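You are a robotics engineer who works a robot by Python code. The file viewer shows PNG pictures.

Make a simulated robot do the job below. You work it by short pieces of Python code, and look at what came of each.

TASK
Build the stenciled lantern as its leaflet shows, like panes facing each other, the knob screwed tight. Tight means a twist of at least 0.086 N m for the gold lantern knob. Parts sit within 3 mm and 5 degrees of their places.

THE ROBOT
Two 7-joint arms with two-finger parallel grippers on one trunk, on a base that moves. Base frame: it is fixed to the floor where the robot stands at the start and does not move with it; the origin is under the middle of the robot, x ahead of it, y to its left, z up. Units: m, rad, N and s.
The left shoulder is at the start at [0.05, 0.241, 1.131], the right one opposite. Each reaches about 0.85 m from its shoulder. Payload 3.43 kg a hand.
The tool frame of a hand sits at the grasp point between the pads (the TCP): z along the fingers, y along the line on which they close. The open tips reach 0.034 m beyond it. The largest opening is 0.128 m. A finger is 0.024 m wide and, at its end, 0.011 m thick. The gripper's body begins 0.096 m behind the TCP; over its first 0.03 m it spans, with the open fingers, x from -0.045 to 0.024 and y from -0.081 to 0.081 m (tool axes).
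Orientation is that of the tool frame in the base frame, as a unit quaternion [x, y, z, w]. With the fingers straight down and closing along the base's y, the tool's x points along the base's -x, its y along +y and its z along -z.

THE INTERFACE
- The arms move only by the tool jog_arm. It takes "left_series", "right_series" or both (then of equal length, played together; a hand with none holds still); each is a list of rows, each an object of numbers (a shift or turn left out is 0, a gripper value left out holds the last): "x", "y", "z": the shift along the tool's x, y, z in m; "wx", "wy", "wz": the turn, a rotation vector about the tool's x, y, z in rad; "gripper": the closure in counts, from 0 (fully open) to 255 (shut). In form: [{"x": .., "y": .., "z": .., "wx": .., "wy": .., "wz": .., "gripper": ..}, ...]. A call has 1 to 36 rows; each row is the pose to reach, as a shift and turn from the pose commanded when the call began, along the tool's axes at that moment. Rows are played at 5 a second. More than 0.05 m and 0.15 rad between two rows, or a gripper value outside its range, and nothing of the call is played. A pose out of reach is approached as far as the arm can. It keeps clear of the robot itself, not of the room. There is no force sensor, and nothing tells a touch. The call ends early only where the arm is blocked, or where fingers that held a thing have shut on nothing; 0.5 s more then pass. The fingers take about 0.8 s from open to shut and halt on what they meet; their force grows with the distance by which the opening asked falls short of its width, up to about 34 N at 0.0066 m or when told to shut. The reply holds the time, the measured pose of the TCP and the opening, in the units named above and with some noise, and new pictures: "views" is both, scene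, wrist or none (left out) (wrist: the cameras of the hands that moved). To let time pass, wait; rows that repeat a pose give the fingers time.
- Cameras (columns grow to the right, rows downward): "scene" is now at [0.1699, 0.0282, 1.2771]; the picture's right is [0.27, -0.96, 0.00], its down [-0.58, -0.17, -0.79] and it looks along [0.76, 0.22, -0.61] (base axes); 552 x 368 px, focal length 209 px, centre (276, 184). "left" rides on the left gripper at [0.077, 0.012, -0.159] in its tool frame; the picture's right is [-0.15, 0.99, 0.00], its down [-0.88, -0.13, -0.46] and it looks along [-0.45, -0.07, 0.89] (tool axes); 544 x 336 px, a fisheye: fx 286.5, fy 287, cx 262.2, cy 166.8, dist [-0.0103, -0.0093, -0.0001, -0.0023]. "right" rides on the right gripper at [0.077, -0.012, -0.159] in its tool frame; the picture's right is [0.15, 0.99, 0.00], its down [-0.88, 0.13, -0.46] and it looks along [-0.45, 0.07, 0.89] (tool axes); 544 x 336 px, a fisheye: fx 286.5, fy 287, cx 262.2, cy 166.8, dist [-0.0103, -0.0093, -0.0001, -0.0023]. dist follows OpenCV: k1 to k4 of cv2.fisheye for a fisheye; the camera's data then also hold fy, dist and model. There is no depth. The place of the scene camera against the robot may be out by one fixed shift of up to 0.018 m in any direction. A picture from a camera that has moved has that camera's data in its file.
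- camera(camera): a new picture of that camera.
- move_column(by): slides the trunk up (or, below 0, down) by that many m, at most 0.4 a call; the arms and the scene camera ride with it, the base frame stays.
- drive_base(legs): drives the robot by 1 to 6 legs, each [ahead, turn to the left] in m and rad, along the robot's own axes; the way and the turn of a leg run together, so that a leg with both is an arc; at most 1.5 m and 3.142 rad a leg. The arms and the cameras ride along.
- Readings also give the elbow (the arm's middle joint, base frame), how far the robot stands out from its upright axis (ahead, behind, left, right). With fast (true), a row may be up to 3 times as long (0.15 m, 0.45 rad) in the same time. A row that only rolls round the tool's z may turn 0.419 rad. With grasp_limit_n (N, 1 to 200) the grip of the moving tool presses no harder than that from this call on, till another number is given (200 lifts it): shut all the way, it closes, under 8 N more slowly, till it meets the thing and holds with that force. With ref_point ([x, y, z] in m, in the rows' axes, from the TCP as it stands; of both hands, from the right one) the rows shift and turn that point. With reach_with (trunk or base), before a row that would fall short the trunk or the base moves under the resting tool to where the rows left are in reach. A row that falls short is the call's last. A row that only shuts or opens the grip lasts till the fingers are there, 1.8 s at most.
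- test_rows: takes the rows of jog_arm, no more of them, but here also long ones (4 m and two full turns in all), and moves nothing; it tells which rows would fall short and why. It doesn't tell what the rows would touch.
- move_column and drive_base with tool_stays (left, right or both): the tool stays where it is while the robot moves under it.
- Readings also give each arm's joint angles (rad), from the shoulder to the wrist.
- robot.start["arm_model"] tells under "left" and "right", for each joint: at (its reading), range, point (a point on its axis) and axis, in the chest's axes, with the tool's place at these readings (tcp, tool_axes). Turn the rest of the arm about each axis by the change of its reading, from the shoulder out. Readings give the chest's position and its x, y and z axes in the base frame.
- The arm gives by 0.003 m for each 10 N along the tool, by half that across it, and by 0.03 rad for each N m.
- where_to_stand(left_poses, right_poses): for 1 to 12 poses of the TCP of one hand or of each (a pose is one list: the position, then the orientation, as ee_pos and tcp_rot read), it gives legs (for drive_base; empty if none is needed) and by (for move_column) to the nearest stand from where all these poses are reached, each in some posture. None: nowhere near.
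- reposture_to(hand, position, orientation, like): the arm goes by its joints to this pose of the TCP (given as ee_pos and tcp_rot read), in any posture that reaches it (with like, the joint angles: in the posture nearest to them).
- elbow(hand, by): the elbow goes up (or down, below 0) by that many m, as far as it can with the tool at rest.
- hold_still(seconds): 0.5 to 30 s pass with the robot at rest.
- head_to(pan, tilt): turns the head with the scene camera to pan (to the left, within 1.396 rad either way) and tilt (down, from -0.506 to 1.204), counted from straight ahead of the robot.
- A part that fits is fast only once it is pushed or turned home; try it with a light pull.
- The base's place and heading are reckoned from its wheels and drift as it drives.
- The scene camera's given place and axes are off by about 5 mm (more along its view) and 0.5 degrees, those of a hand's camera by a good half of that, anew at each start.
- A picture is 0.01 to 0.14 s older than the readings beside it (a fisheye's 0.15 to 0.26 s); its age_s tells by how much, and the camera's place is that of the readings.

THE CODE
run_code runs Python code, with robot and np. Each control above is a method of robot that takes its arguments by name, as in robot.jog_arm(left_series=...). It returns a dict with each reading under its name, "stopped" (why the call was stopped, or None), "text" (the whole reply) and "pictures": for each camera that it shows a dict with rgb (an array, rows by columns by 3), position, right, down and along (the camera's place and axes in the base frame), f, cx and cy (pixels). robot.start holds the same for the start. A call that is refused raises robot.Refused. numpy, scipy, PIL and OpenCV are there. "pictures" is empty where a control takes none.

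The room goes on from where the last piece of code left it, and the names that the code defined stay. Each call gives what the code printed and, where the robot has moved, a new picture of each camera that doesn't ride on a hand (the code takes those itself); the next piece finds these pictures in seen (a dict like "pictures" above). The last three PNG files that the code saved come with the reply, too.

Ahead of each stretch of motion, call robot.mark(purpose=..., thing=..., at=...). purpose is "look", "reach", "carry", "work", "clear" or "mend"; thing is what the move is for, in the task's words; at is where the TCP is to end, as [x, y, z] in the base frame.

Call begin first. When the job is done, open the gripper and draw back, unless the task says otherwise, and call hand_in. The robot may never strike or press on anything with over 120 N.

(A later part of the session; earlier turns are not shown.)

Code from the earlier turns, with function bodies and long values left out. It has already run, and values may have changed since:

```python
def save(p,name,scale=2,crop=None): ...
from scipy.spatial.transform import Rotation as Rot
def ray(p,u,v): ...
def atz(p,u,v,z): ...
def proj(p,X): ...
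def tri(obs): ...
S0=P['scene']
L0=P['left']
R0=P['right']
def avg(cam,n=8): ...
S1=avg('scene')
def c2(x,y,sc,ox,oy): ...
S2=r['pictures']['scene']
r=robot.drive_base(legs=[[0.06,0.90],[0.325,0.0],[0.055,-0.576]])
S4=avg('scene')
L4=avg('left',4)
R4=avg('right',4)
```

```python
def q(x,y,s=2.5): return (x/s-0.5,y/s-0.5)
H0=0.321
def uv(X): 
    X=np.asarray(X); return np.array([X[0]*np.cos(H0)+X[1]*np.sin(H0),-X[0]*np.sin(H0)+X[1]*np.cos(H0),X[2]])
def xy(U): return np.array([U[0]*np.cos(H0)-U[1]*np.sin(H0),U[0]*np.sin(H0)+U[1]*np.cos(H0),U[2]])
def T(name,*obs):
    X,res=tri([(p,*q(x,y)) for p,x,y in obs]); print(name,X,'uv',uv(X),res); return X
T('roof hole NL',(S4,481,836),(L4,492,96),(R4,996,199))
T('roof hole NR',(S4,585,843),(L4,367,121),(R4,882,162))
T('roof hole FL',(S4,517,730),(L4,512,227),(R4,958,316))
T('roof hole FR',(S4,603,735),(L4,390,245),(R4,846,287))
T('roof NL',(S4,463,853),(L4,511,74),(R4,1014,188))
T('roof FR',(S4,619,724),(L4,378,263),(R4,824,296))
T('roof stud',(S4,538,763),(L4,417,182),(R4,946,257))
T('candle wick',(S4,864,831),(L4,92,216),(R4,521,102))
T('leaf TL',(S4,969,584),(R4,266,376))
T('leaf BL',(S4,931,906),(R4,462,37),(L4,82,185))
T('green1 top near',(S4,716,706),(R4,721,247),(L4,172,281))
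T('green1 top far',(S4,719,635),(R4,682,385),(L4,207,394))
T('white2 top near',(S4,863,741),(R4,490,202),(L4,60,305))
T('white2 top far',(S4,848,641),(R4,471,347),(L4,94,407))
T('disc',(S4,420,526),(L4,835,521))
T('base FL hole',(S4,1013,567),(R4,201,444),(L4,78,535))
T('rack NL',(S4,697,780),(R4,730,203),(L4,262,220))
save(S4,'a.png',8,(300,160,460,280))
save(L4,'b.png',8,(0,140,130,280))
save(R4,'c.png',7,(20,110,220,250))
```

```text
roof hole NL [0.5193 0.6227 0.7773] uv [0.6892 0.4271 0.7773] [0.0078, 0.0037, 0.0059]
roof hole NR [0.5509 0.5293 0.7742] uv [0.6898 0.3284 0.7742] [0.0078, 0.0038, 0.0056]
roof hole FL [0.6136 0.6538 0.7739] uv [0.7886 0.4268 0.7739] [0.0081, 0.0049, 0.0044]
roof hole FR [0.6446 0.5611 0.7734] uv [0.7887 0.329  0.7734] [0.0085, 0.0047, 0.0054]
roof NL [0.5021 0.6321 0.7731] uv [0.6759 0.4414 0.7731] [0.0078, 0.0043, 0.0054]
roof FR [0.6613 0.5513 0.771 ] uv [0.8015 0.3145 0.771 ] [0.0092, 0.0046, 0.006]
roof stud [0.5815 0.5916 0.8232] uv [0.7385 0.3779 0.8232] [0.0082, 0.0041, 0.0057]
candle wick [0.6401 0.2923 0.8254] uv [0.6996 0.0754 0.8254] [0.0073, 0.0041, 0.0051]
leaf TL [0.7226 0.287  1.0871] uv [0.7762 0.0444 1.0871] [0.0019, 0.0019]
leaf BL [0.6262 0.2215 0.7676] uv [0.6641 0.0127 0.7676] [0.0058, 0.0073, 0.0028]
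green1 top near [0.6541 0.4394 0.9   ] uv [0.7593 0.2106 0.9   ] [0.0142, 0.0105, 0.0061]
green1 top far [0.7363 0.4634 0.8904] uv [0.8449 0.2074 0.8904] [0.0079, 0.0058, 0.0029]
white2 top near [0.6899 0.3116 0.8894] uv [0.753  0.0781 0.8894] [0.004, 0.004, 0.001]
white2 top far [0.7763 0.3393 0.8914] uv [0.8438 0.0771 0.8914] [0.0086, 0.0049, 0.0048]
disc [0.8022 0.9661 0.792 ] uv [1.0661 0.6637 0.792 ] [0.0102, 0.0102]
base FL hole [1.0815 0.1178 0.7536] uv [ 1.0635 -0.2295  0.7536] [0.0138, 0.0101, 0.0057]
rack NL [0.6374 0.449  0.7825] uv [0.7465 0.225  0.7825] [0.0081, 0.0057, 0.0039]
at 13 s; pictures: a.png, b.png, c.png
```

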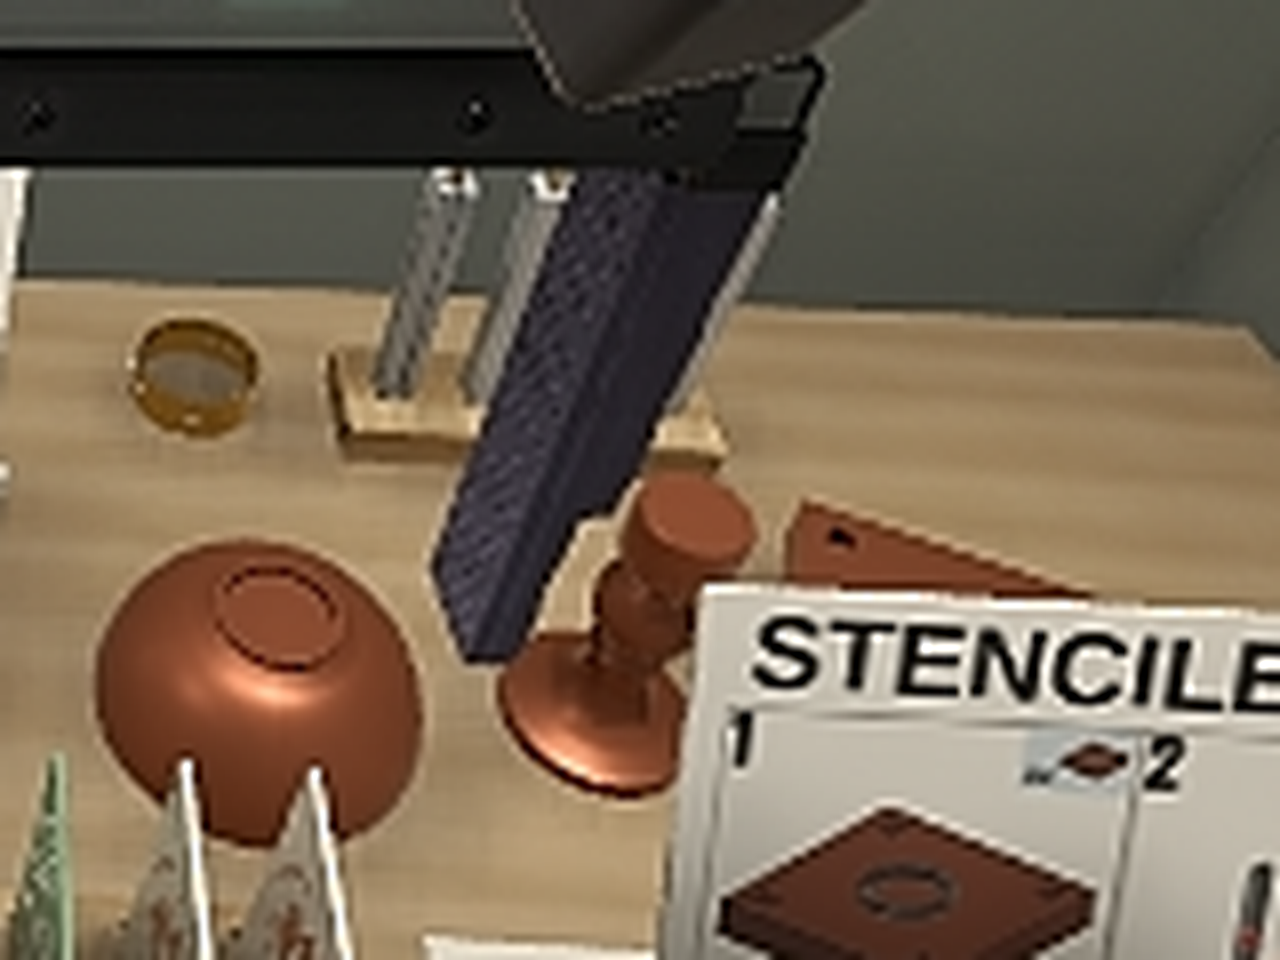

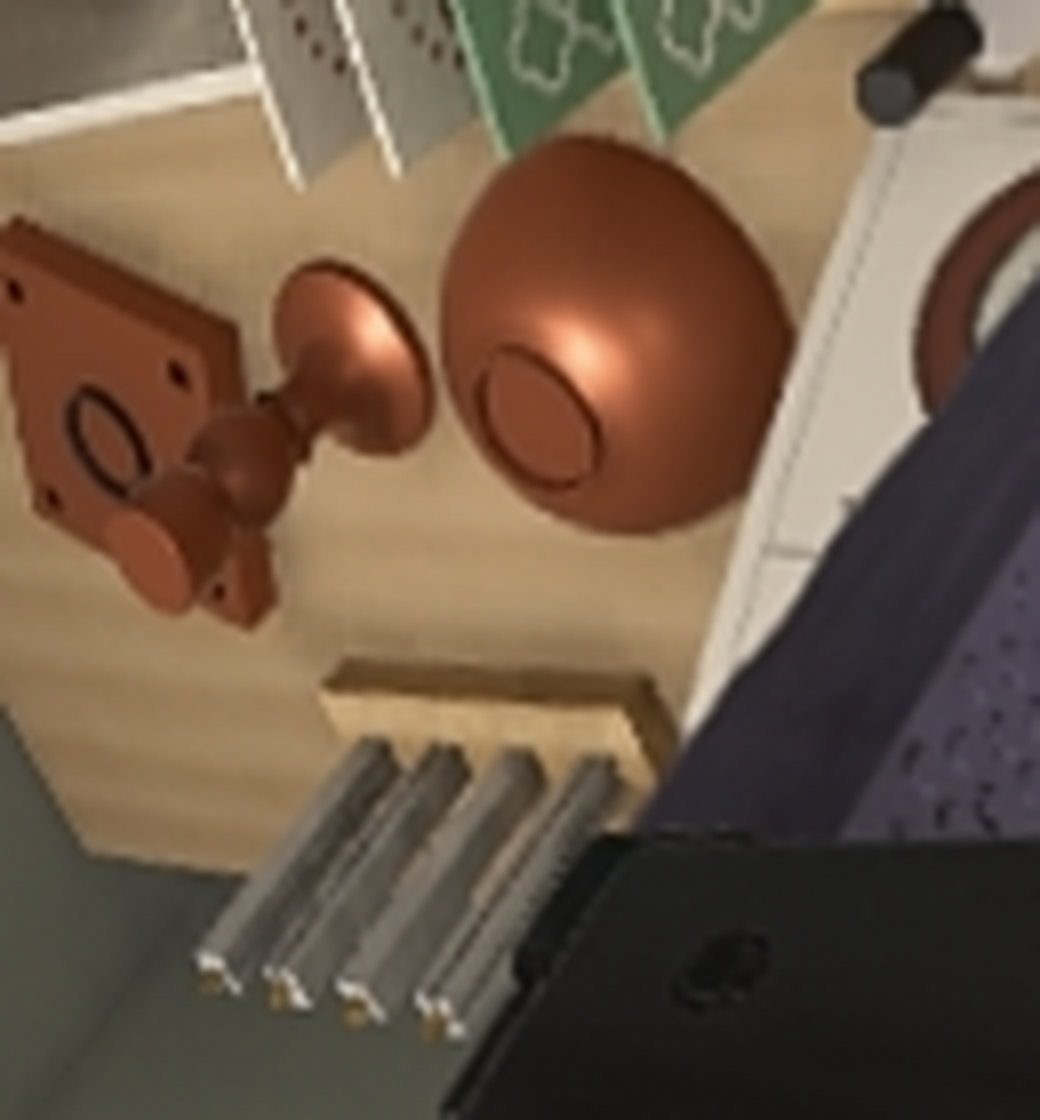

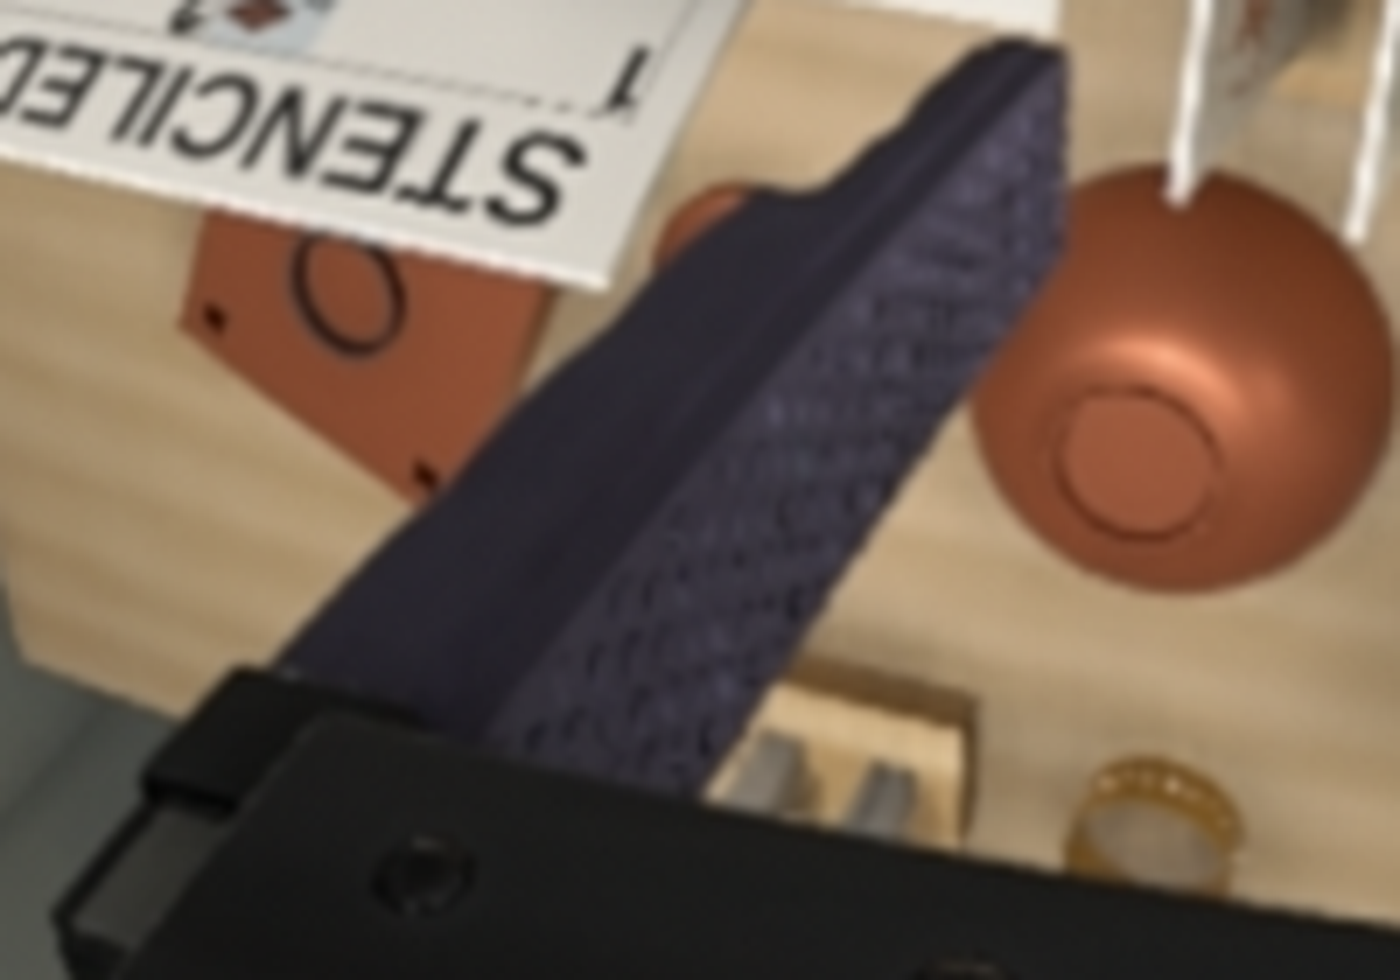

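```python
for c in ['right','scene']:
    ps=[robot.camera(camera=c) for i in range(5)]
    print(ps[0].keys())
    for r in ps:
        p=r['pictures'][c]; print(p['position'],p['along'],p['right'])
    print(np.std([r['pictures'][c]['rgb'].astype(float) for r in ps],0).mean())
save(L4,'a.png',10,(440,110,544,210))
save(S1,'b.png',10,(135,70,250,165))
print(uv(atz(L4,543,160,0.78)),uv(atz(S1,485/2.5,303/2.5,0.78)))
print(uv(atz(L4,*q(1328,400),0.775)),uv(atz(S1,502/2.5,311/2.5,0.775)))
import time
print([m for m in dir(robot) if not m.startswith('_')])
```

```text
dict_keys(['stopped', 'text', 'taken', 'pictures'])
[0.5841 0.3559 1.2846] [ 0.3948  0.2282 -0.8899] [-0.4995  0.8663  0.0006]
[0.5841 0.3559 1.2846] [ 0.3948  0.2282 -0.8899] [-0.4995  0.8663  0.0006]
[0.5841 0.3559 1.2846] [ 0.3948  0.2282 -0.8899] [-0.4995  0.8663  0.0006]
[0.5841 0.3559 1.2846] [ 0.3948  0.2282 -0.8899] [-0.4995  0.8663  0.0006]
[0.5841 0.3559 1.2846] [ 0.3948  0.2282 -0.8899] [-0.4995  0.8663  0.0006]
3.6667580178900905
dict_keys(['stopped', 'text', 'taken', 'pictures'])
[0.4483 0.381  1.3718] [ 0.722   0.2859 -0.6301] [ 0.368  -0.9298 -0.0001]
[0.4483 0.381  1.3718] [ 0.722   0.2859 -0.6301] [ 0.368  -0.9298 -0.0001]
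[0.4483 0.381  1.3718] [ 0.722   0.2859 -0.6301] [ 0.368  -0.9298 -0.0001]
[0.4483 0.381  1.3718] [ 0.722   0.2859 -0.6301] [ 0.368  -0.9298 -0.0001]
[0.4483 0.381  1.3718] [ 0.722   0.2859 -0.6301] [ 0.368  -0.9298 -0.0001]
0.645089502538406
[1.0032 1.3927 0.78  ] [1.0593 1.4606 0.78  ]
[0.9981 1.3157 0.775 ] [1.0519 1.372  0.775 ]
['Refused', 'start']
at 13 s; pictures: a.png, b.png
```

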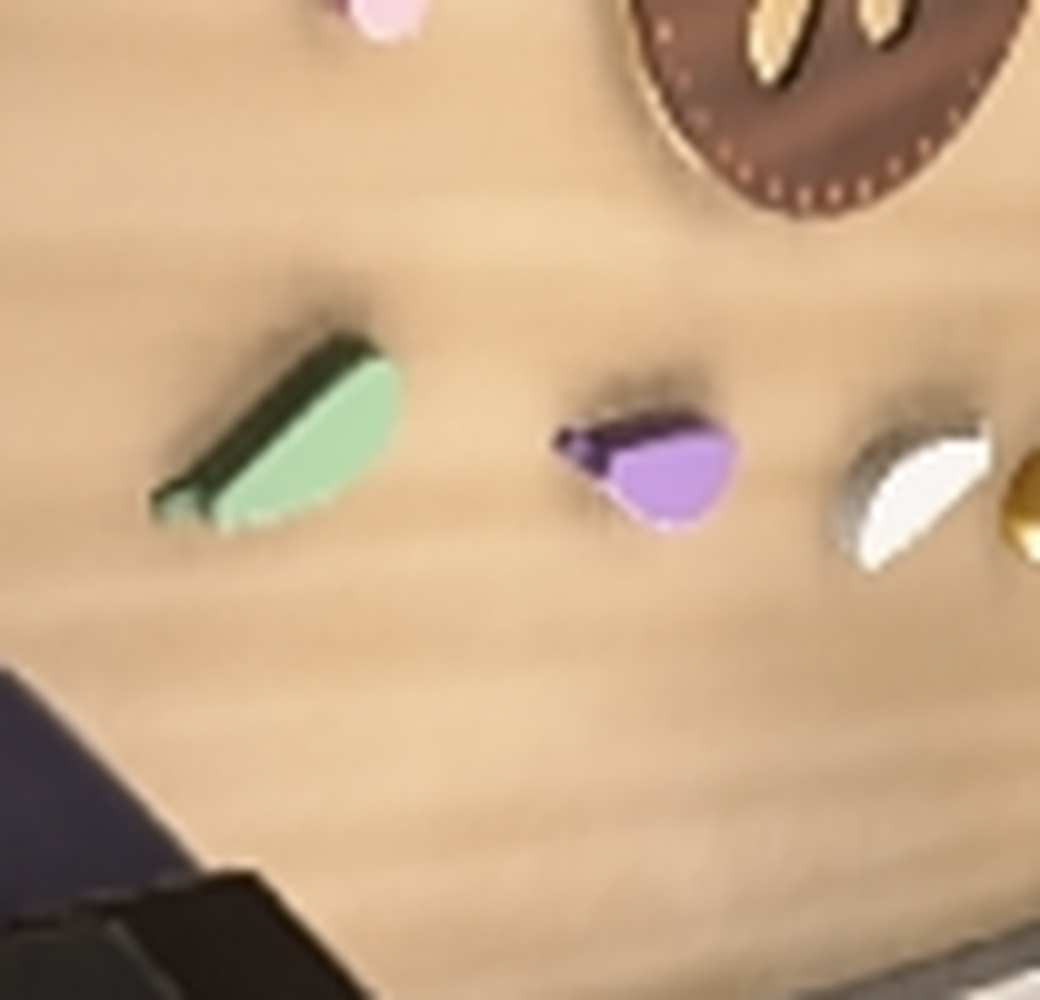

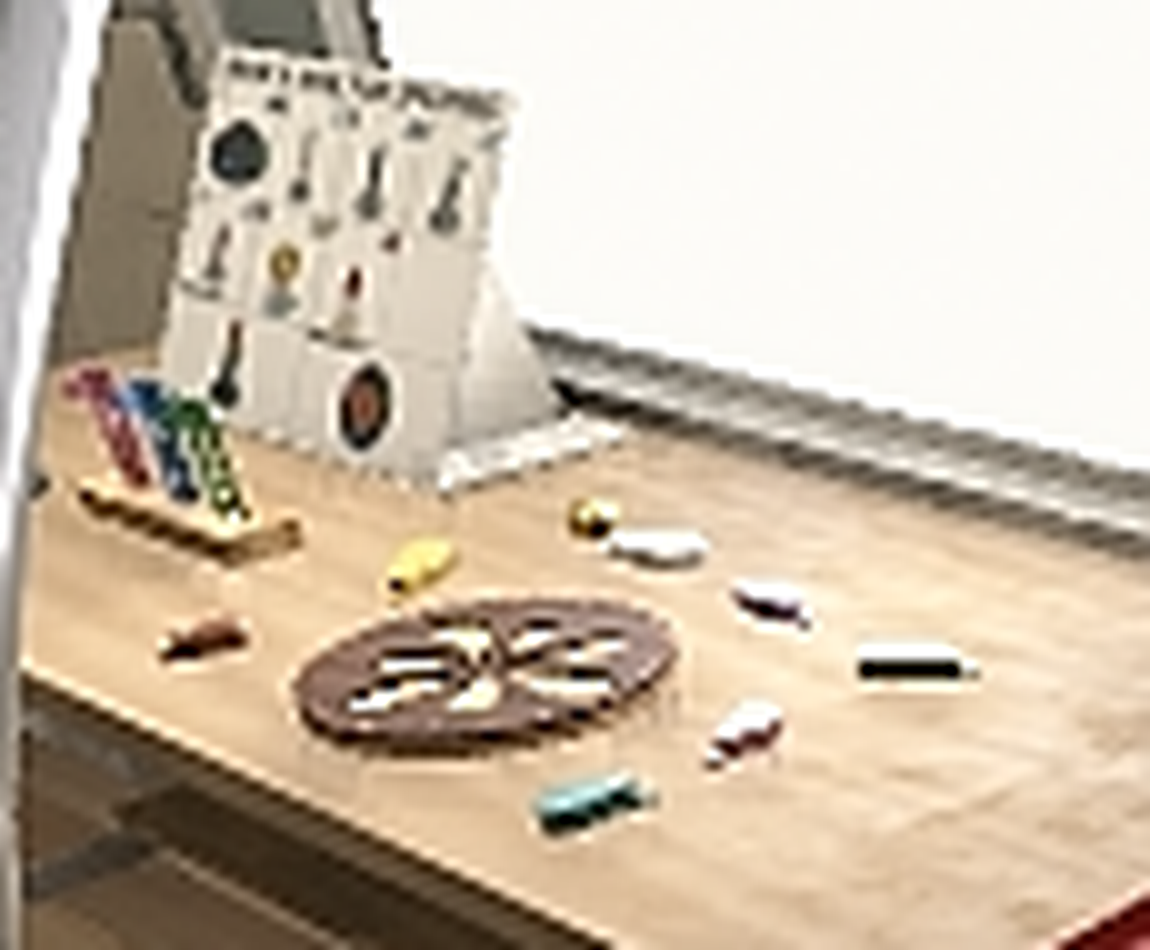

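```python
from scipy.optimize import least_squares
def Rm(p): 
    M=np.stack([p['right'],p['down'],p['along']],1); U,_,Vt=np.linalg.svd(M); return U@Vt
def corr(p,e):
    R=Rm(p); R2=R@Rot.from_rotvec(e[3:6]).as_matrix(); o=dict(p)
    o['position']=np.array(p['position'])+R@e[:3]; o['right'],o['down'],o['along']=R2.T; return o
obs={'hNL':[(481,836),(492,96),(996,199)],'hNR':[(585,843),(367,121),(882,162)],'hFL':[(517,730),(512,227),(958,316)],'hFR':[(603,735),(390,245),(846,287)],
'NL':[(463,853),(511,74),(1014,188)],'FR':[(619,724),(378,263),(824,296)],'stud':[(538,763),(417,182),(946,257)],'wick':[(864,831),(92,216),(521,102)],
'leafTL':[(969,584),None,(266,376)],'leafBL':[(931,906),(82,185),(462,37)],'g1far':[(719,635),(207,394),(682,385)],'w2far':[(848,641),(94,407),(471,347)],'w2near':[(863,741),(60,305),(490,202)],
'disc':[(420,526),(835,521),None],'baseFL':[(1013,568),(69,535),(201,444)],'rackNL':[(697,780),(262,220),(730,203)],'bowl':[(837,593),(169,480),(456,441)],
'prackNL':[(856,535),(195,571),None],'post1':[(892,452),(136,672),None],'vleafBL':[(430,591),(760,413),None],'vleafBR':[(728,657),(277,380),(645,370)],'collar':[(811,513),None,(464,576)],'glue':[(654,634),(277,380),(786,405)]}
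cams=[S4,L4,R4]
def solve(e,ret=False):
    cs=[corr(c,e[6*i:6*i+6]) for i,c in enumerate(cams)];res=[];out={}
    for n,o in obs.items():
        ob=[(c,*q(*x)) for c,x in zip(cs,o) if x]
        X,_=tri(ob); out[n]=X
        for c,a,b in ob: res+=list((proj(c,X)[0]-[a,b])/0.6)
    res+=list(e/np.array([.01]*3+[.009]*3+([.003]*3+[.005]*3)*2))
    return out if ret else np.array(res)
s=least_squares(solve,np.zeros(18),loss='soft_l1'); print(s.x.reshape(3,6),np.sqrt(np.mean(s.fun**2)))
E={'scene':s.x[:6],'left':s.x[6:12],'right':s.x[12:]}
for n,X in solve(s.x,True).items(): print(n,uv(X))
S4c,L4c,R4c=[corr(c,s.x[6*i:6*i+6]) for i,c in enumerate(cams)]
for n,c,x,y,z in [('edge',S4c,0,862,.768),('edge',S4c,700,908,.768),('back',S4c,780,488,.768),('back',S4c,1140,502,.768),('bhole',L4c,56,467,.785),('bhole',L4c,5,441,.785),('bhole',L4c,15,506,.785),('bhole',L4c,69,535,.785),('bholeR',R4c,126,389,.785),('bholeR',R4c,201,444,.785),('bcornR',R4c,114,391,.785),('ringR',R4c,175,378,.79),('stick',S4c,940,622,.772),('stick',L4c,110,461,.772),('post1',S4c,873,522,.785),('leafTR',S4c,1380,603,1.08),('leafback',S4c,882,694,.77)]:
    print(n,uv(atz(c,*q(x,y),z)))
T('stick top',(S4c,967,563),(L4c,47,525))
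```

```text
[[ 0.0047  0.0011  0.0014 -0.0217 -0.002  -0.0017]
 [ 0.0001  0.0008 -0.0017 -0.0013 -0.002   0.0054]
 [ 0.0003 -0.0007  0.0015 -0.0009 -0.0001 -0.0054]] 0.6274322019723445
hNL [0.6855 0.4265 0.7661]
hNR [0.6859 0.3263 0.7644]
hFL [0.7861 0.426  0.7637]
hFR [0.7859 0.3269 0.7645]
NL [0.6719 0.4412 0.7615]
FR [0.7987 0.3122 0.7623]
stud [0.7355 0.3762 0.8147]
wick [0.6961 0.0708 0.8187]
leafTL [0.8039 0.0161 1.0381]
leafBL [0.66   0.0064 0.7586]
g1far [0.8419 0.2047 0.8861]
w2far [0.8406 0.0742 0.8877]
w2near [0.7498 0.0747 0.8854]
disc [1.0768 0.6704 0.7656]
baseFL [ 1.04   -0.2138  0.7748]
rackNL [0.7433 0.2217 0.7745]
bowl [0.9526 0.055  0.8145]
prackNL [1.0818 0.0015 0.7847]
post1 [ 1.1146 -0.0263  0.9166]
vleafBL [0.9617 0.604  0.762 ]
vleafBR [0.8853 0.1895 0.7674]
collar [1.0793 0.0729 0.8262]
glue [0.8395 0.2712 0.8869]
edge [0.6387 0.8686 0.768 ]
edge [0.6439 0.2134 0.768 ]
back [1.1943 0.1042 0.768 ]
back [ 1.1951 -0.4794  0.768 ]
bhole [ 0.9413 -0.1591  0.785 ]
bhole [ 0.901  -0.2483  0.785 ]
bhole [ 0.9906 -0.2958  0.785 ]
bhole [ 1.0339 -0.1994  0.785 ]
bholeR [ 0.991  -0.2975  0.785 ]
bholeR [ 1.0316 -0.207   0.785 ]
bcornR [ 0.9966 -0.3155  0.785 ]
ringR [ 0.964  -0.2264  0.79  ]
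stick [ 0.9471 -0.0845  0.772 ]
stick [ 0.9467 -0.0697  0.772 ]
post1 [ 1.1084 -0.0286  0.785 ]
leafTR [ 0.7717 -0.2197  1.08  ]
leafback [0.8475 0.0108 0.77  ]
stick top [0.9312 0.2217 0.8844] uv [ 0.9536 -0.0835  0.8844] [0.0003, 0.0003]
at 13 s; pictures: none, as the robot has not moved
```

```python
AM=robot.start['arm_model']
def fk(hand,qj,full=False):
    m=AM[hand]; R=np.eye(3); t=np.zeros(3); pts=[]
    for i in range(7):
        p=np.array(m['point'][i]); a=np.array(m['axis'][i]); a=a/np.linalg.norm(a)
        pts.append(R@p+t)
        Ri=Rot.from_rotvec(a*(qj[i]-m['at'][i])).as_matrix()
        t=t+R@(p-Ri@p); R=R@Ri
    tcp=R@np.array(m['tcp'])+t; Rt=R@np.array(m['tool_axes']).T
    return (tcp,Rt,np.array(pts)) if full else (tcp,Rt)
def Rz(a): return Rot.from_euler('z',a).as_matrix()
RD=np.diag([-1.,1,-1])
def down(yaw): return Rz(yaw+H0)@RD      # yaw counted in the table frame
def ik(hand,pc,Rc,q0,w=0.01):
    lo,hi=np.array(AM[hand]['range']).T
    def f(x):
        p,R=fk(hand,x); return np.r_[(p-pc)*5,Rot.from_matrix(R@Rc.T).as_rotvec(),w*(x-q0)]
    s=least_squares(f,np.clip(q0,lo+1e-3,hi-1e-3),bounds=(lo,hi)); return s.x,np.linalg.norm(s.fun[:6])
def pose(U,yaw): return list(xy(U))+list(Rot.from_matrix(down(yaw)).as_quat())
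ps=[pose([1.112,-0.027,0.92],0),pose([1.112,-0.15,0.92],0),pose([1.112,-0.15,1.0],0),pose([0.995,-0.303,0.92],-0.43),pose([0.904,-0.257,0.92],-0.43)]
print(robot.where_to_stand(right_poses=ps)['text'])
ps+=[pose([0.696,0.07,0.82],0),pose([0.735,0.376,0.83],0),pose([0.97,-0.235,0.84],-0.43)]
print(robot.where_to_stand(right_poses=ps)['text'])
def inrob(X,c=(0.2867,0.3178),h=0.3759): return Rz(-h)@(X-np.array([*c,0]))
for x,y in [(240,2),(330,5),(330,0),(600,0)]:
    print([inrob(atz(L4c,*q(x,y),z)) for z in (0.05,0.2,0.72)])
for x,y in [(400,0),(700,0),(900,0)]:
    print([inrob(atz(R4c,*q(x,y),z)) for z in (0.05,0.2,0.72)])
save(L0,'a.png',8,(50,0,170,50))
```

```text
legs: [[0.0, -1.571], [0.225, 0.0], [0.0, 2.618]]
by: 0.0
legs: [[0.0, -1.571], [0.225, 0.0], [0.0, 2.618]]
by: 0.0
[array([-0.0106, -0.4127,  0.05  ]), array([ 0.0312, -0.3244,  0.2   ]), array([ 0.176 , -0.0186,  0.72  ])]
[array([ 0.0652, -0.2266,  0.05  ]), array([ 0.0978, -0.1609,  0.2   ]), array([0.2108, 0.0667, 0.72  ])]
[array([ 0.0558, -0.2249,  0.05  ]), array([ 0.0895, -0.1595,  0.2   ]), array([0.2065, 0.0675, 0.72  ])]
[array([0.1825, 0.2448, 0.05  ]), array([0.2009, 0.2533, 0.2   ]), array([0.2646, 0.2829, 0.72  ])]
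[array([ 0.1887, -0.5367,  0.05  ]), array([ 0.2011, -0.4804,  0.2   ]), array([ 0.2441, -0.285 ,  0.72  ])]
[array([ 0.1433, -0.0266,  0.05  ]), array([ 0.1612, -0.0323,  0.2   ]), array([ 0.2233, -0.052 ,  0.72  ])]
[array([0.0631, 0.3086, 0.05  ]), array([0.0908, 0.2621, 0.2   ]), array([0.1867, 0.101 , 0.72  ])]
at 13 s; pictures: scene, a.png
```

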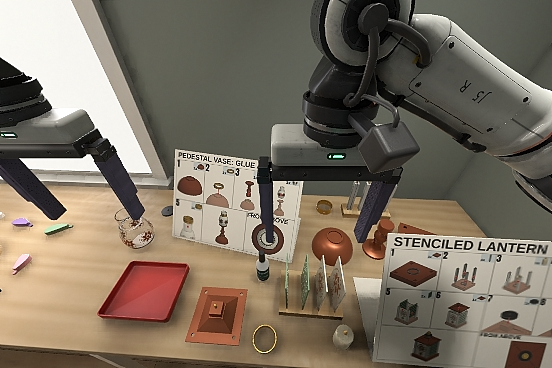

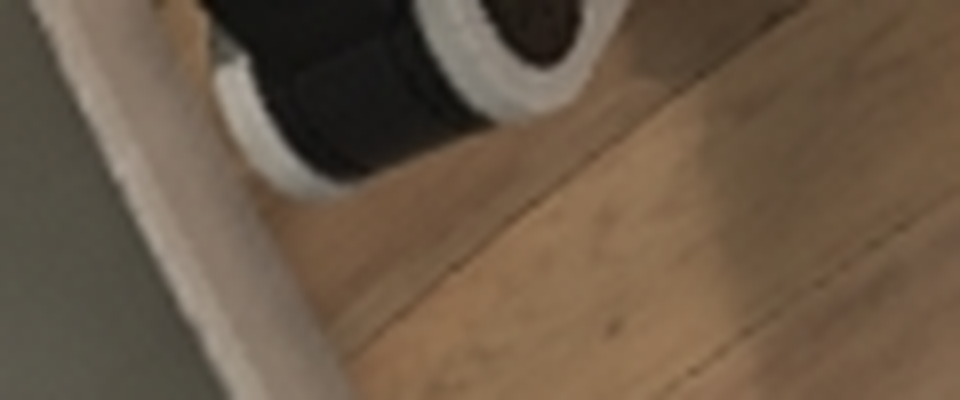

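```python
save(R0,'a.png',8,(300,0,420,50))
print(tri([(L0,*q(250,45)),(R0,*q(868,18))]))
print(tri([(L0,*q(218,58)),(R0,*q(822,10))]))
print(tri([(L0,*q(287,38)),(R0,*q(910,30))]))
for z in (0.1,0.3,0.5,0.6,0.7,0.8): print(atz(L0,*q(250,48),z),atz(R0,*q(868,21),z),inrob(atz(L4,*q(330,7),z)),inrob(atz(L4,*q(243,5),z)))
save(L4,'b.png',8,(50,0,170,50))
```

```text
(array([0.2332, 0.0487, 0.7319]), [0.0102, 0.0102])
(array([0.2339, 0.0192, 0.7308]), [0.0088, 0.0088])
(array([0.2358, 0.0779, 0.7301]), [0.0126, 0.0126])
[ 0.1229 -0.3224  0.1   ] [0.1354 0.2224 0.1   ] [ 0.0815 -0.2069  0.1   ] [ 0.0144 -0.3797  0.1   ]
[ 0.1617 -0.205   0.3   ] [0.1638 0.1679 0.3   ] [ 0.1241 -0.1189  0.3   ] [ 0.0684 -0.2625  0.3   ]
[ 0.2006 -0.0876  0.5   ] [0.1921 0.1133 0.5   ] [ 0.1667 -0.0308  0.5   ] [ 0.1223 -0.1453  0.5   ]
[ 0.22   -0.0288  0.6   ] [0.2063 0.0861 0.6   ] [0.188  0.0132 0.6   ] [ 0.1493 -0.0867  0.6   ]
[0.2395 0.0299 0.7   ] [0.2204 0.0588 0.7   ] [0.2094 0.0572 0.7   ] [ 0.1762 -0.0281  0.7   ]
[0.2589 0.0886 0.8   ] [0.2346 0.0316 0.8   ] [0.2307 0.1013 0.8   ] [0.2032 0.0305 0.8   ]
at 13 s; pictures: a.png, b.png
```

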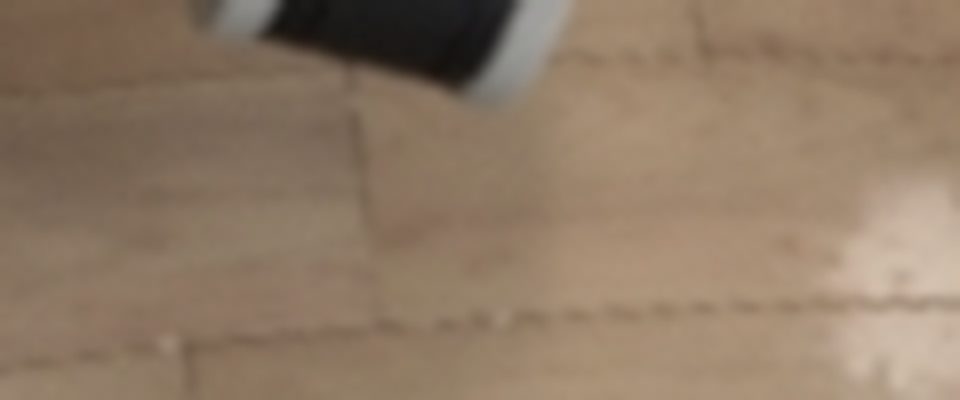

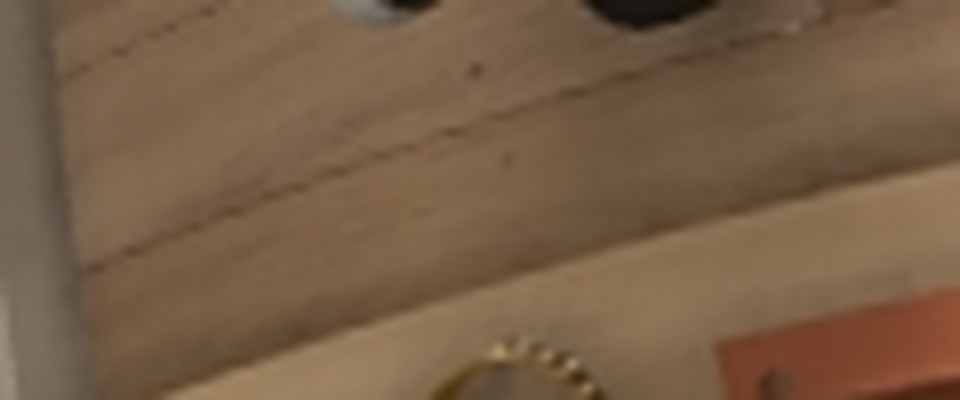

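```python
def simlegs(s,legs):
    x,y,h=s
    for d,a in legs:
        for i in range(50):
            h+=a/100; x+=d/50*np.cos(h); y+=d/50*np.sin(h); h+=a/100
    return np.array([x,y,h])
legs=[[0.0,1.50],[-0.14,0.0],[-0.05,-0.68]]
print(simlegs((0.372,0.211,0.055),legs))
robot.mark(purpose='reach',thing='lantern posts',at=list(xy([1.112,-0.147,0.92])))
r=robot.drive_base(legs=legs); print(r['text']); last=r
print(uv(r['chest position']))
S5=avg('scene',2); L5=avg('left',4); R5=avg('right',8)
save(S5,'scene.png',2.5);save(R5,'right.png',2.5)
```

```text
[0.3527 0.025  0.875 ]
t: 19.8
left_ee_pos: [0.2043, 0.6396, 1.1273]
left_tcp_rot: [-0.55, 0.835, 0.0, 0.001]
left_grip_width: 0.1278
left_joint angles: [-0.517, 2.244, 0.66, 1.892, 2.126, -1.422, 0.665]
left_elbow: [-0.0477, 0.4806, 1.3957]
right_ee_pos: [0.525, 0.4554, 1.1262]
right_tcp_rot: [-0.55, 0.835, 0.0, 0.0]
right_grip_width: 0.128
right_joint angles: [1.55, 0.356, -1.105, 1.899, -1.435, 2.011, -1.573]
right_elbow: [0.7649, 0.3328, 1.2297]
trunk travel left (down, up): [-0.4, 0.001]
robot x, y, heading: [0.3202, 0.1445, 1.166]
stands out: [0.457, 0.28, 0.551, 0.397]
chest position: [0.3239, 0.1412, 1.2288]
chest axes: [[0.3957, 0.9184, 0.0], [-0.9184, 0.3957, 0.0001], [0.0001, -0.0001, 1.0]]
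head pan, tilt: [0.002, 0.681]
[0.3519 0.0318 1.2288]
at 20 s; pictures: scene, scene.png, right.png
```

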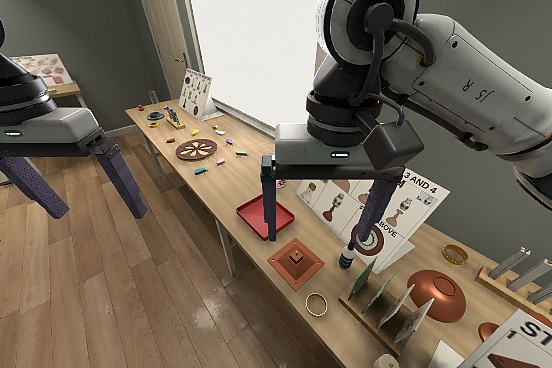

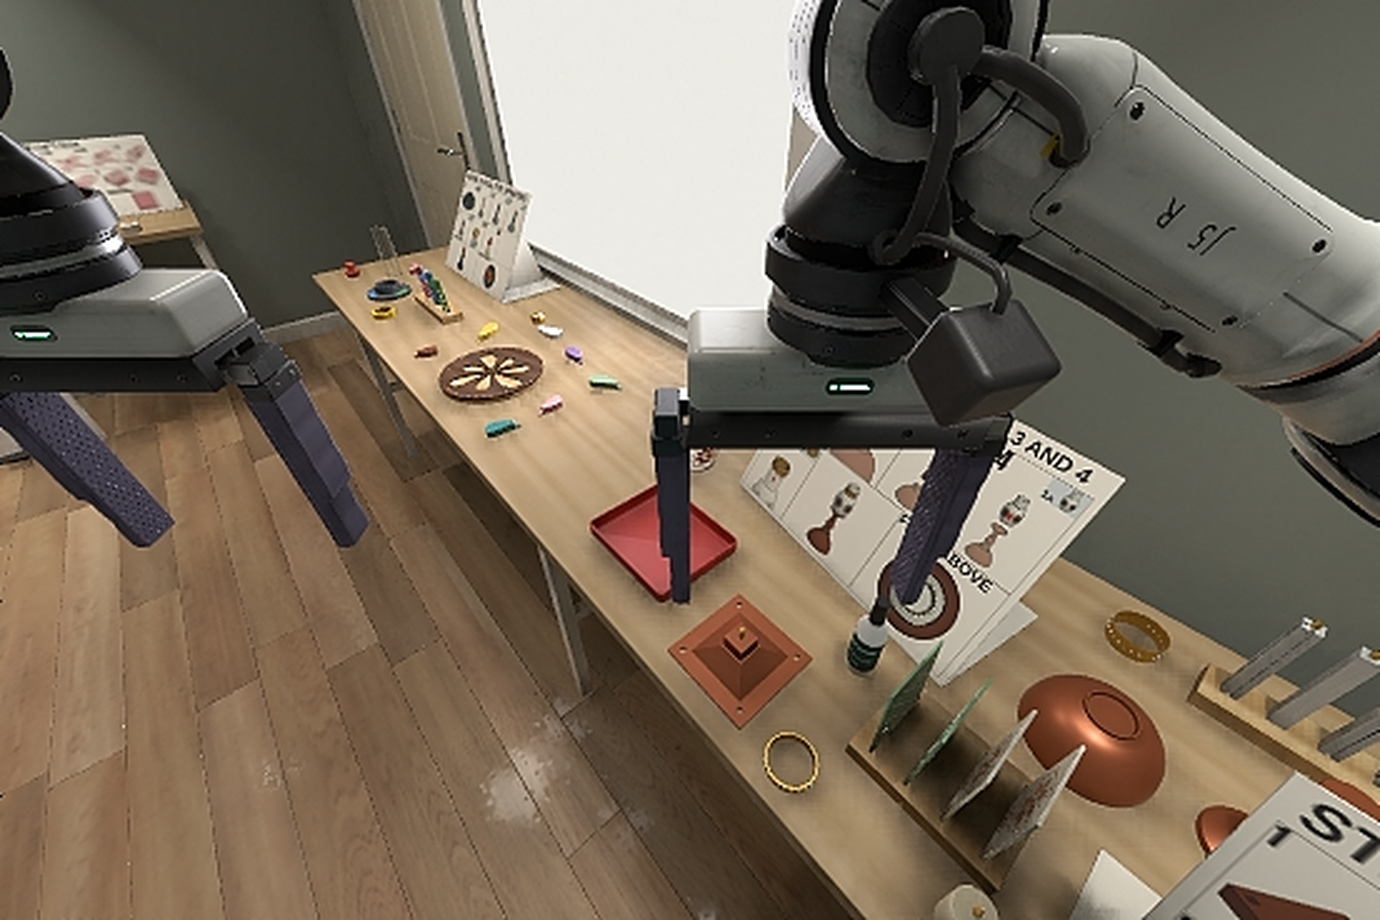

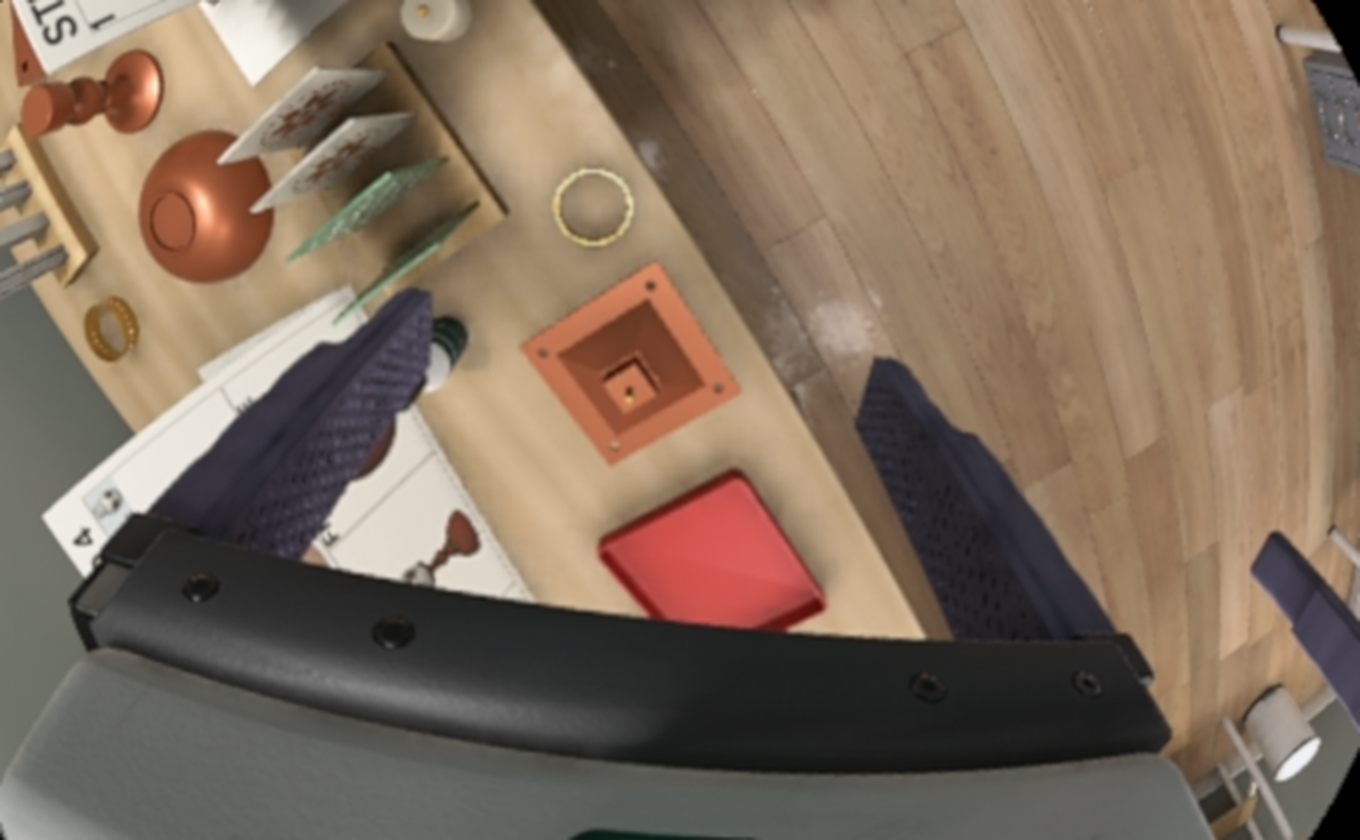

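```python
robot.mark(purpose='look',thing='leaflet and posts',at=list(last['right_ee_pos']))
r=robot.head_to(pan=-1.0,tilt=0.70); last=r
S6=avg('scene',4); save(S6,'scene.png',2.5)
R5c=corr(R5,E['right'])
for n,x,y in [('hNL',718,388),('hNR',650,286),('hFL',614,445),('hFR',543,353)]: print(n,uv(atz(R5c,*q(x,y),0.764)))
save(R5,'a.png',8,(75,10,215,140))
```

```text
hNL [0.6897 0.4284 0.764 ]
hNR [0.6889 0.3281 0.764 ]
hFL [0.789 0.426 0.764]
hFR [0.7892 0.3274 0.764 ]
at 21 s; pictures: scene, scene.png, a.png
```

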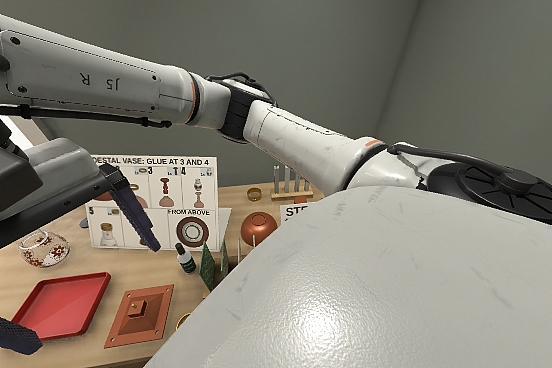

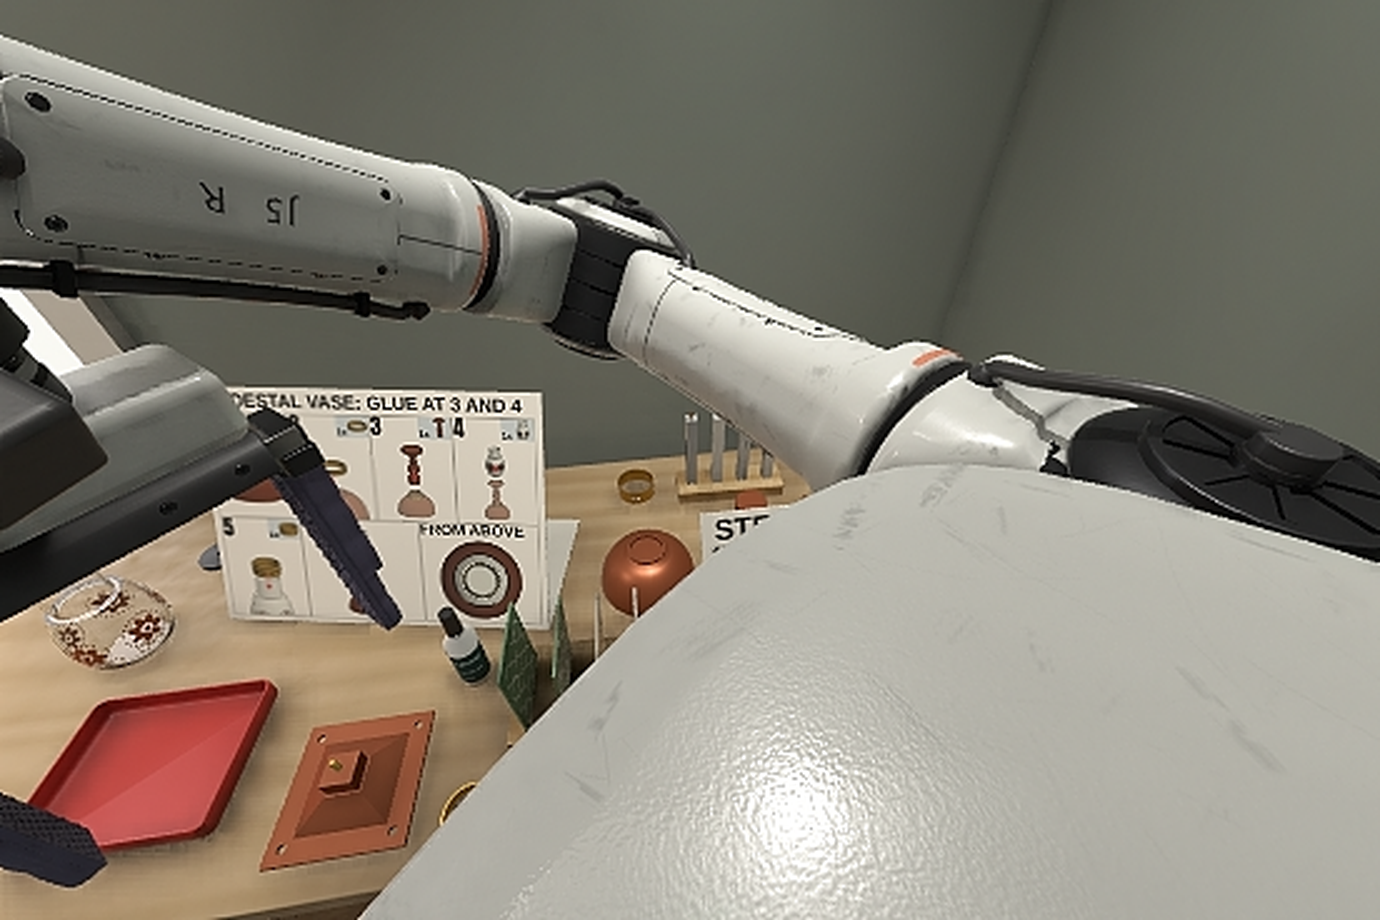

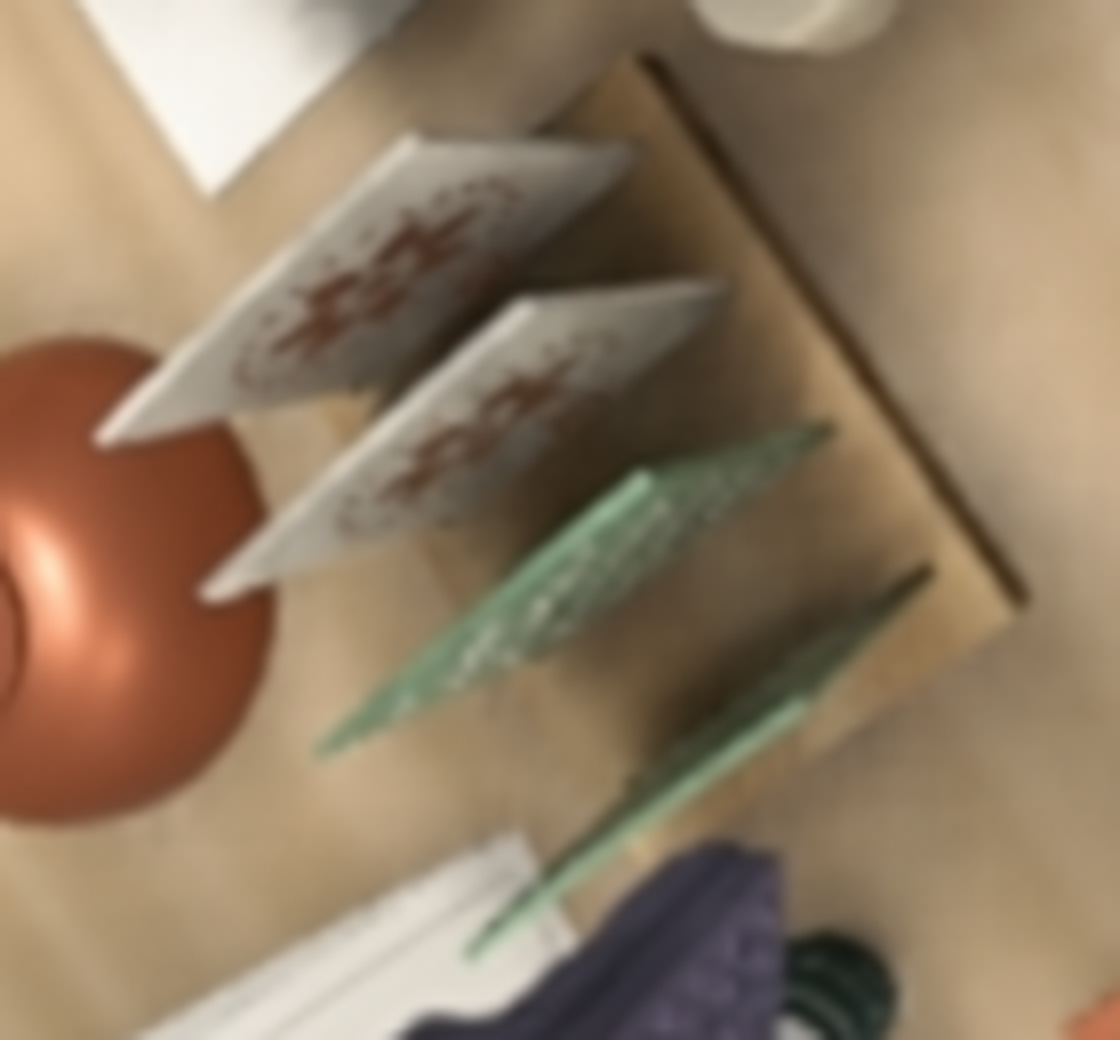

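```python
from scipy.spatial.transform import Slerp
from scipy.interpolate import PchipInterpolator
def ortho(M): U,_,Vt=np.linalg.svd(M); return U@Vt
MR={'right':ortho(np.array([[0.1458,0.9893,0],[-0.8801,0.1297,-0.4568],[-0.4519,0.0666,0.8896]]).T),
    'left':ortho(np.array([[-0.1458,0.9893,0],[-0.8801,-0.1297,-0.4568],[-0.4519,-0.0666,0.8896]]).T)}
MT={'right':np.array([0.077,-0.0115,-0.159]),'left':np.array([0.077,0.0115,-0.159])}
def tcp_of(p,hand='right'):
    R=Rm(p)@MR[hand].T; return np.array(p['position'])-R@MT[hand],R
CMD={'right':list(tcp_of(R5)),'left':list(tcp_of(L5,'left'))}
GR={'right':0,'left':0}
def cnt(w): return float(np.clip(255*(1-w/0.128),0,255))
def yawof(R):
    v=Rot.from_matrix(Rz(-H0)@R@RD).as_euler('zyx'); return v
def mkrows(way,hand='right',step=0.04,astep=0.13,grip=None,gspan=(0,1),rnd=0.02,nmin=2):
    """way: list of (uvz, yaw or matrix); smooth rows through the way points"""
    p0,R0_=CMD[hand]
    Ps=[p0]+[xy(w[0]) for w in way]; Rs=[R0_]+[down(w[1]) if np.isscalar(w[1]) else w[1] for w in way]
    s=[0]
    for i in range(1,len(Ps)):
        s.append(s[-1]+max(np.linalg.norm(Ps[i]-Ps[i-1])/step,Rot.from_matrix(Rs[i]@Rs[i-1].T).magnitude()/astep,1e-3))
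    s=np.array(s); Ps=np.array(Ps); sl=Slerp(s,Rot.from_matrix(Rs))
    n=max(nmin,int(np.ceil(s[-1]+1.2)))
    w=np.ones(n)
    if n>=4: w[0]=w[-1]=0.5; w[1]=w[-2]=0.9
    ts=np.cumsum(w)/w.sum()*s[-1]; rows=[];poses=[]
    for k,t in enumerate(ts):
        t=min(t,s[-1]); h=min(rnd/step,t,s[-1]-t); tt=np.linspace(t-h,t+h,9)
        p=np.array([np.interp(tt,s,Ps[:,j]).mean() for j in range(3)]); R=sl(t).as_matrix()
        d=R0_.T@(p-p0); rv=Rot.from_matrix(R0_.T@R).as_rotvec()
        row=dict(zip(['x','y','z','wx','wy','wz'],map(float,np.r_[d,rv])))
        if grip is not None:
            f=np.clip(((k+1)/n-gspan[0])/(gspan[1]-gspan[0]),0,1)
            if f>0: row['gripper']=float(GR[hand]+(grip-GR[hand])*f)
        rows.append(row); poses.append((p,R))
    return rows,poses
LOG=[]
def report(r,hand='right'):
    R=Rot.from_quat(r[hand+'_tcp_rot']).as_matrix()
    print('t',r['t'],'stop',r['stopped'],'tcp',uv(r[hand+'_ee_pos']),'ypr',yawof(R),'w',r[hand+'_grip_width'],'\n   elbow',uv(r[hand+'_elbow']),'q',r[hand+'_joint angles'],'chest',uv(r['chest position']))
def go(way,hand='right',limit=None,**k):
    global last
    rows,poses=mkrows(way,hand,**k); assert len(rows)<=36,len(rows)
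    kw={hand+'_series':rows}
    if limit: kw['grasp_limit_n']=limit
    r=robot.jog_arm(**kw); last=r
    CMD[hand]=list(poses[-1])
    if k.get('grip') is not None: GR[hand]=k['grip']
    report(r,hand)
    if r['stopped']: print(r['text'])
    return r
def test(way,hand='right',**k):
    rows,poses=mkrows(way,hand,**k); r=robot.test_rows(**{hand+'_series':rows}); print(len(rows),r['text']); return r
V={}
def snap(name,hand='right',n=8,show=True):
    p=avg(hand,n); V[name]=p; p['cmd']=[CMD[hand][0].copy(),CMD[hand][1].copy()]; p['read']={k:v for k,v in last.items() if k!='pictures'}
    t,R=tcp_of(p,hand); print(name,'cam-tcp',uv(t),yawof(R),'cmd',uv(CMD[hand][0]),yawof(CMD[hand][1]))
    if show: save(p,name+'.png',2.5)
    return p
print(uv(CMD['right'][0]),yawof(CMD['right'][1]))
way=[([0.82,0.12,1.126],0.45),([0.99,-0.15,1.10],0.0)]
r=test(way)
print(r.keys())
```

```text
[0.642  0.2666 1.1255] [ 0.8425  0.0007 -0.0005]
15 every row is in reach
dict_keys(['stopped', 'text', 'every row is in reach', 'pictures'])
at 21 s; pictures: scene
```

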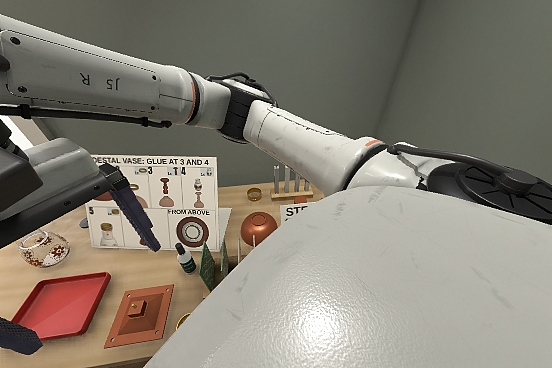

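```python
robot.mark(purpose='reach',thing='first lantern post',at=list(xy([1.112,-0.147,0.92])))
r=go(way); p=snap('a1')
```

```text
t 25.5 stop None tcp [ 0.9894 -0.1494  1.1011] ypr [ 0.0063 -0.0003  0.002 ] w 0.128 
   elbow [ 0.7692 -0.327   1.228 ] q [1.679, 1.756, -1.309, 1.651, -1.56, 1.934, -2.409] chest [0.3516 0.0331 1.2281]
a1 cam-tcp [ 0.9891 -0.1495  1.1009] [ 0.0053 -0.0006  0.0021] cmd [ 0.99 -0.15  1.1 ] [ 0.  0. -0.]
at 26 s; pictures: scene, a1.png
```

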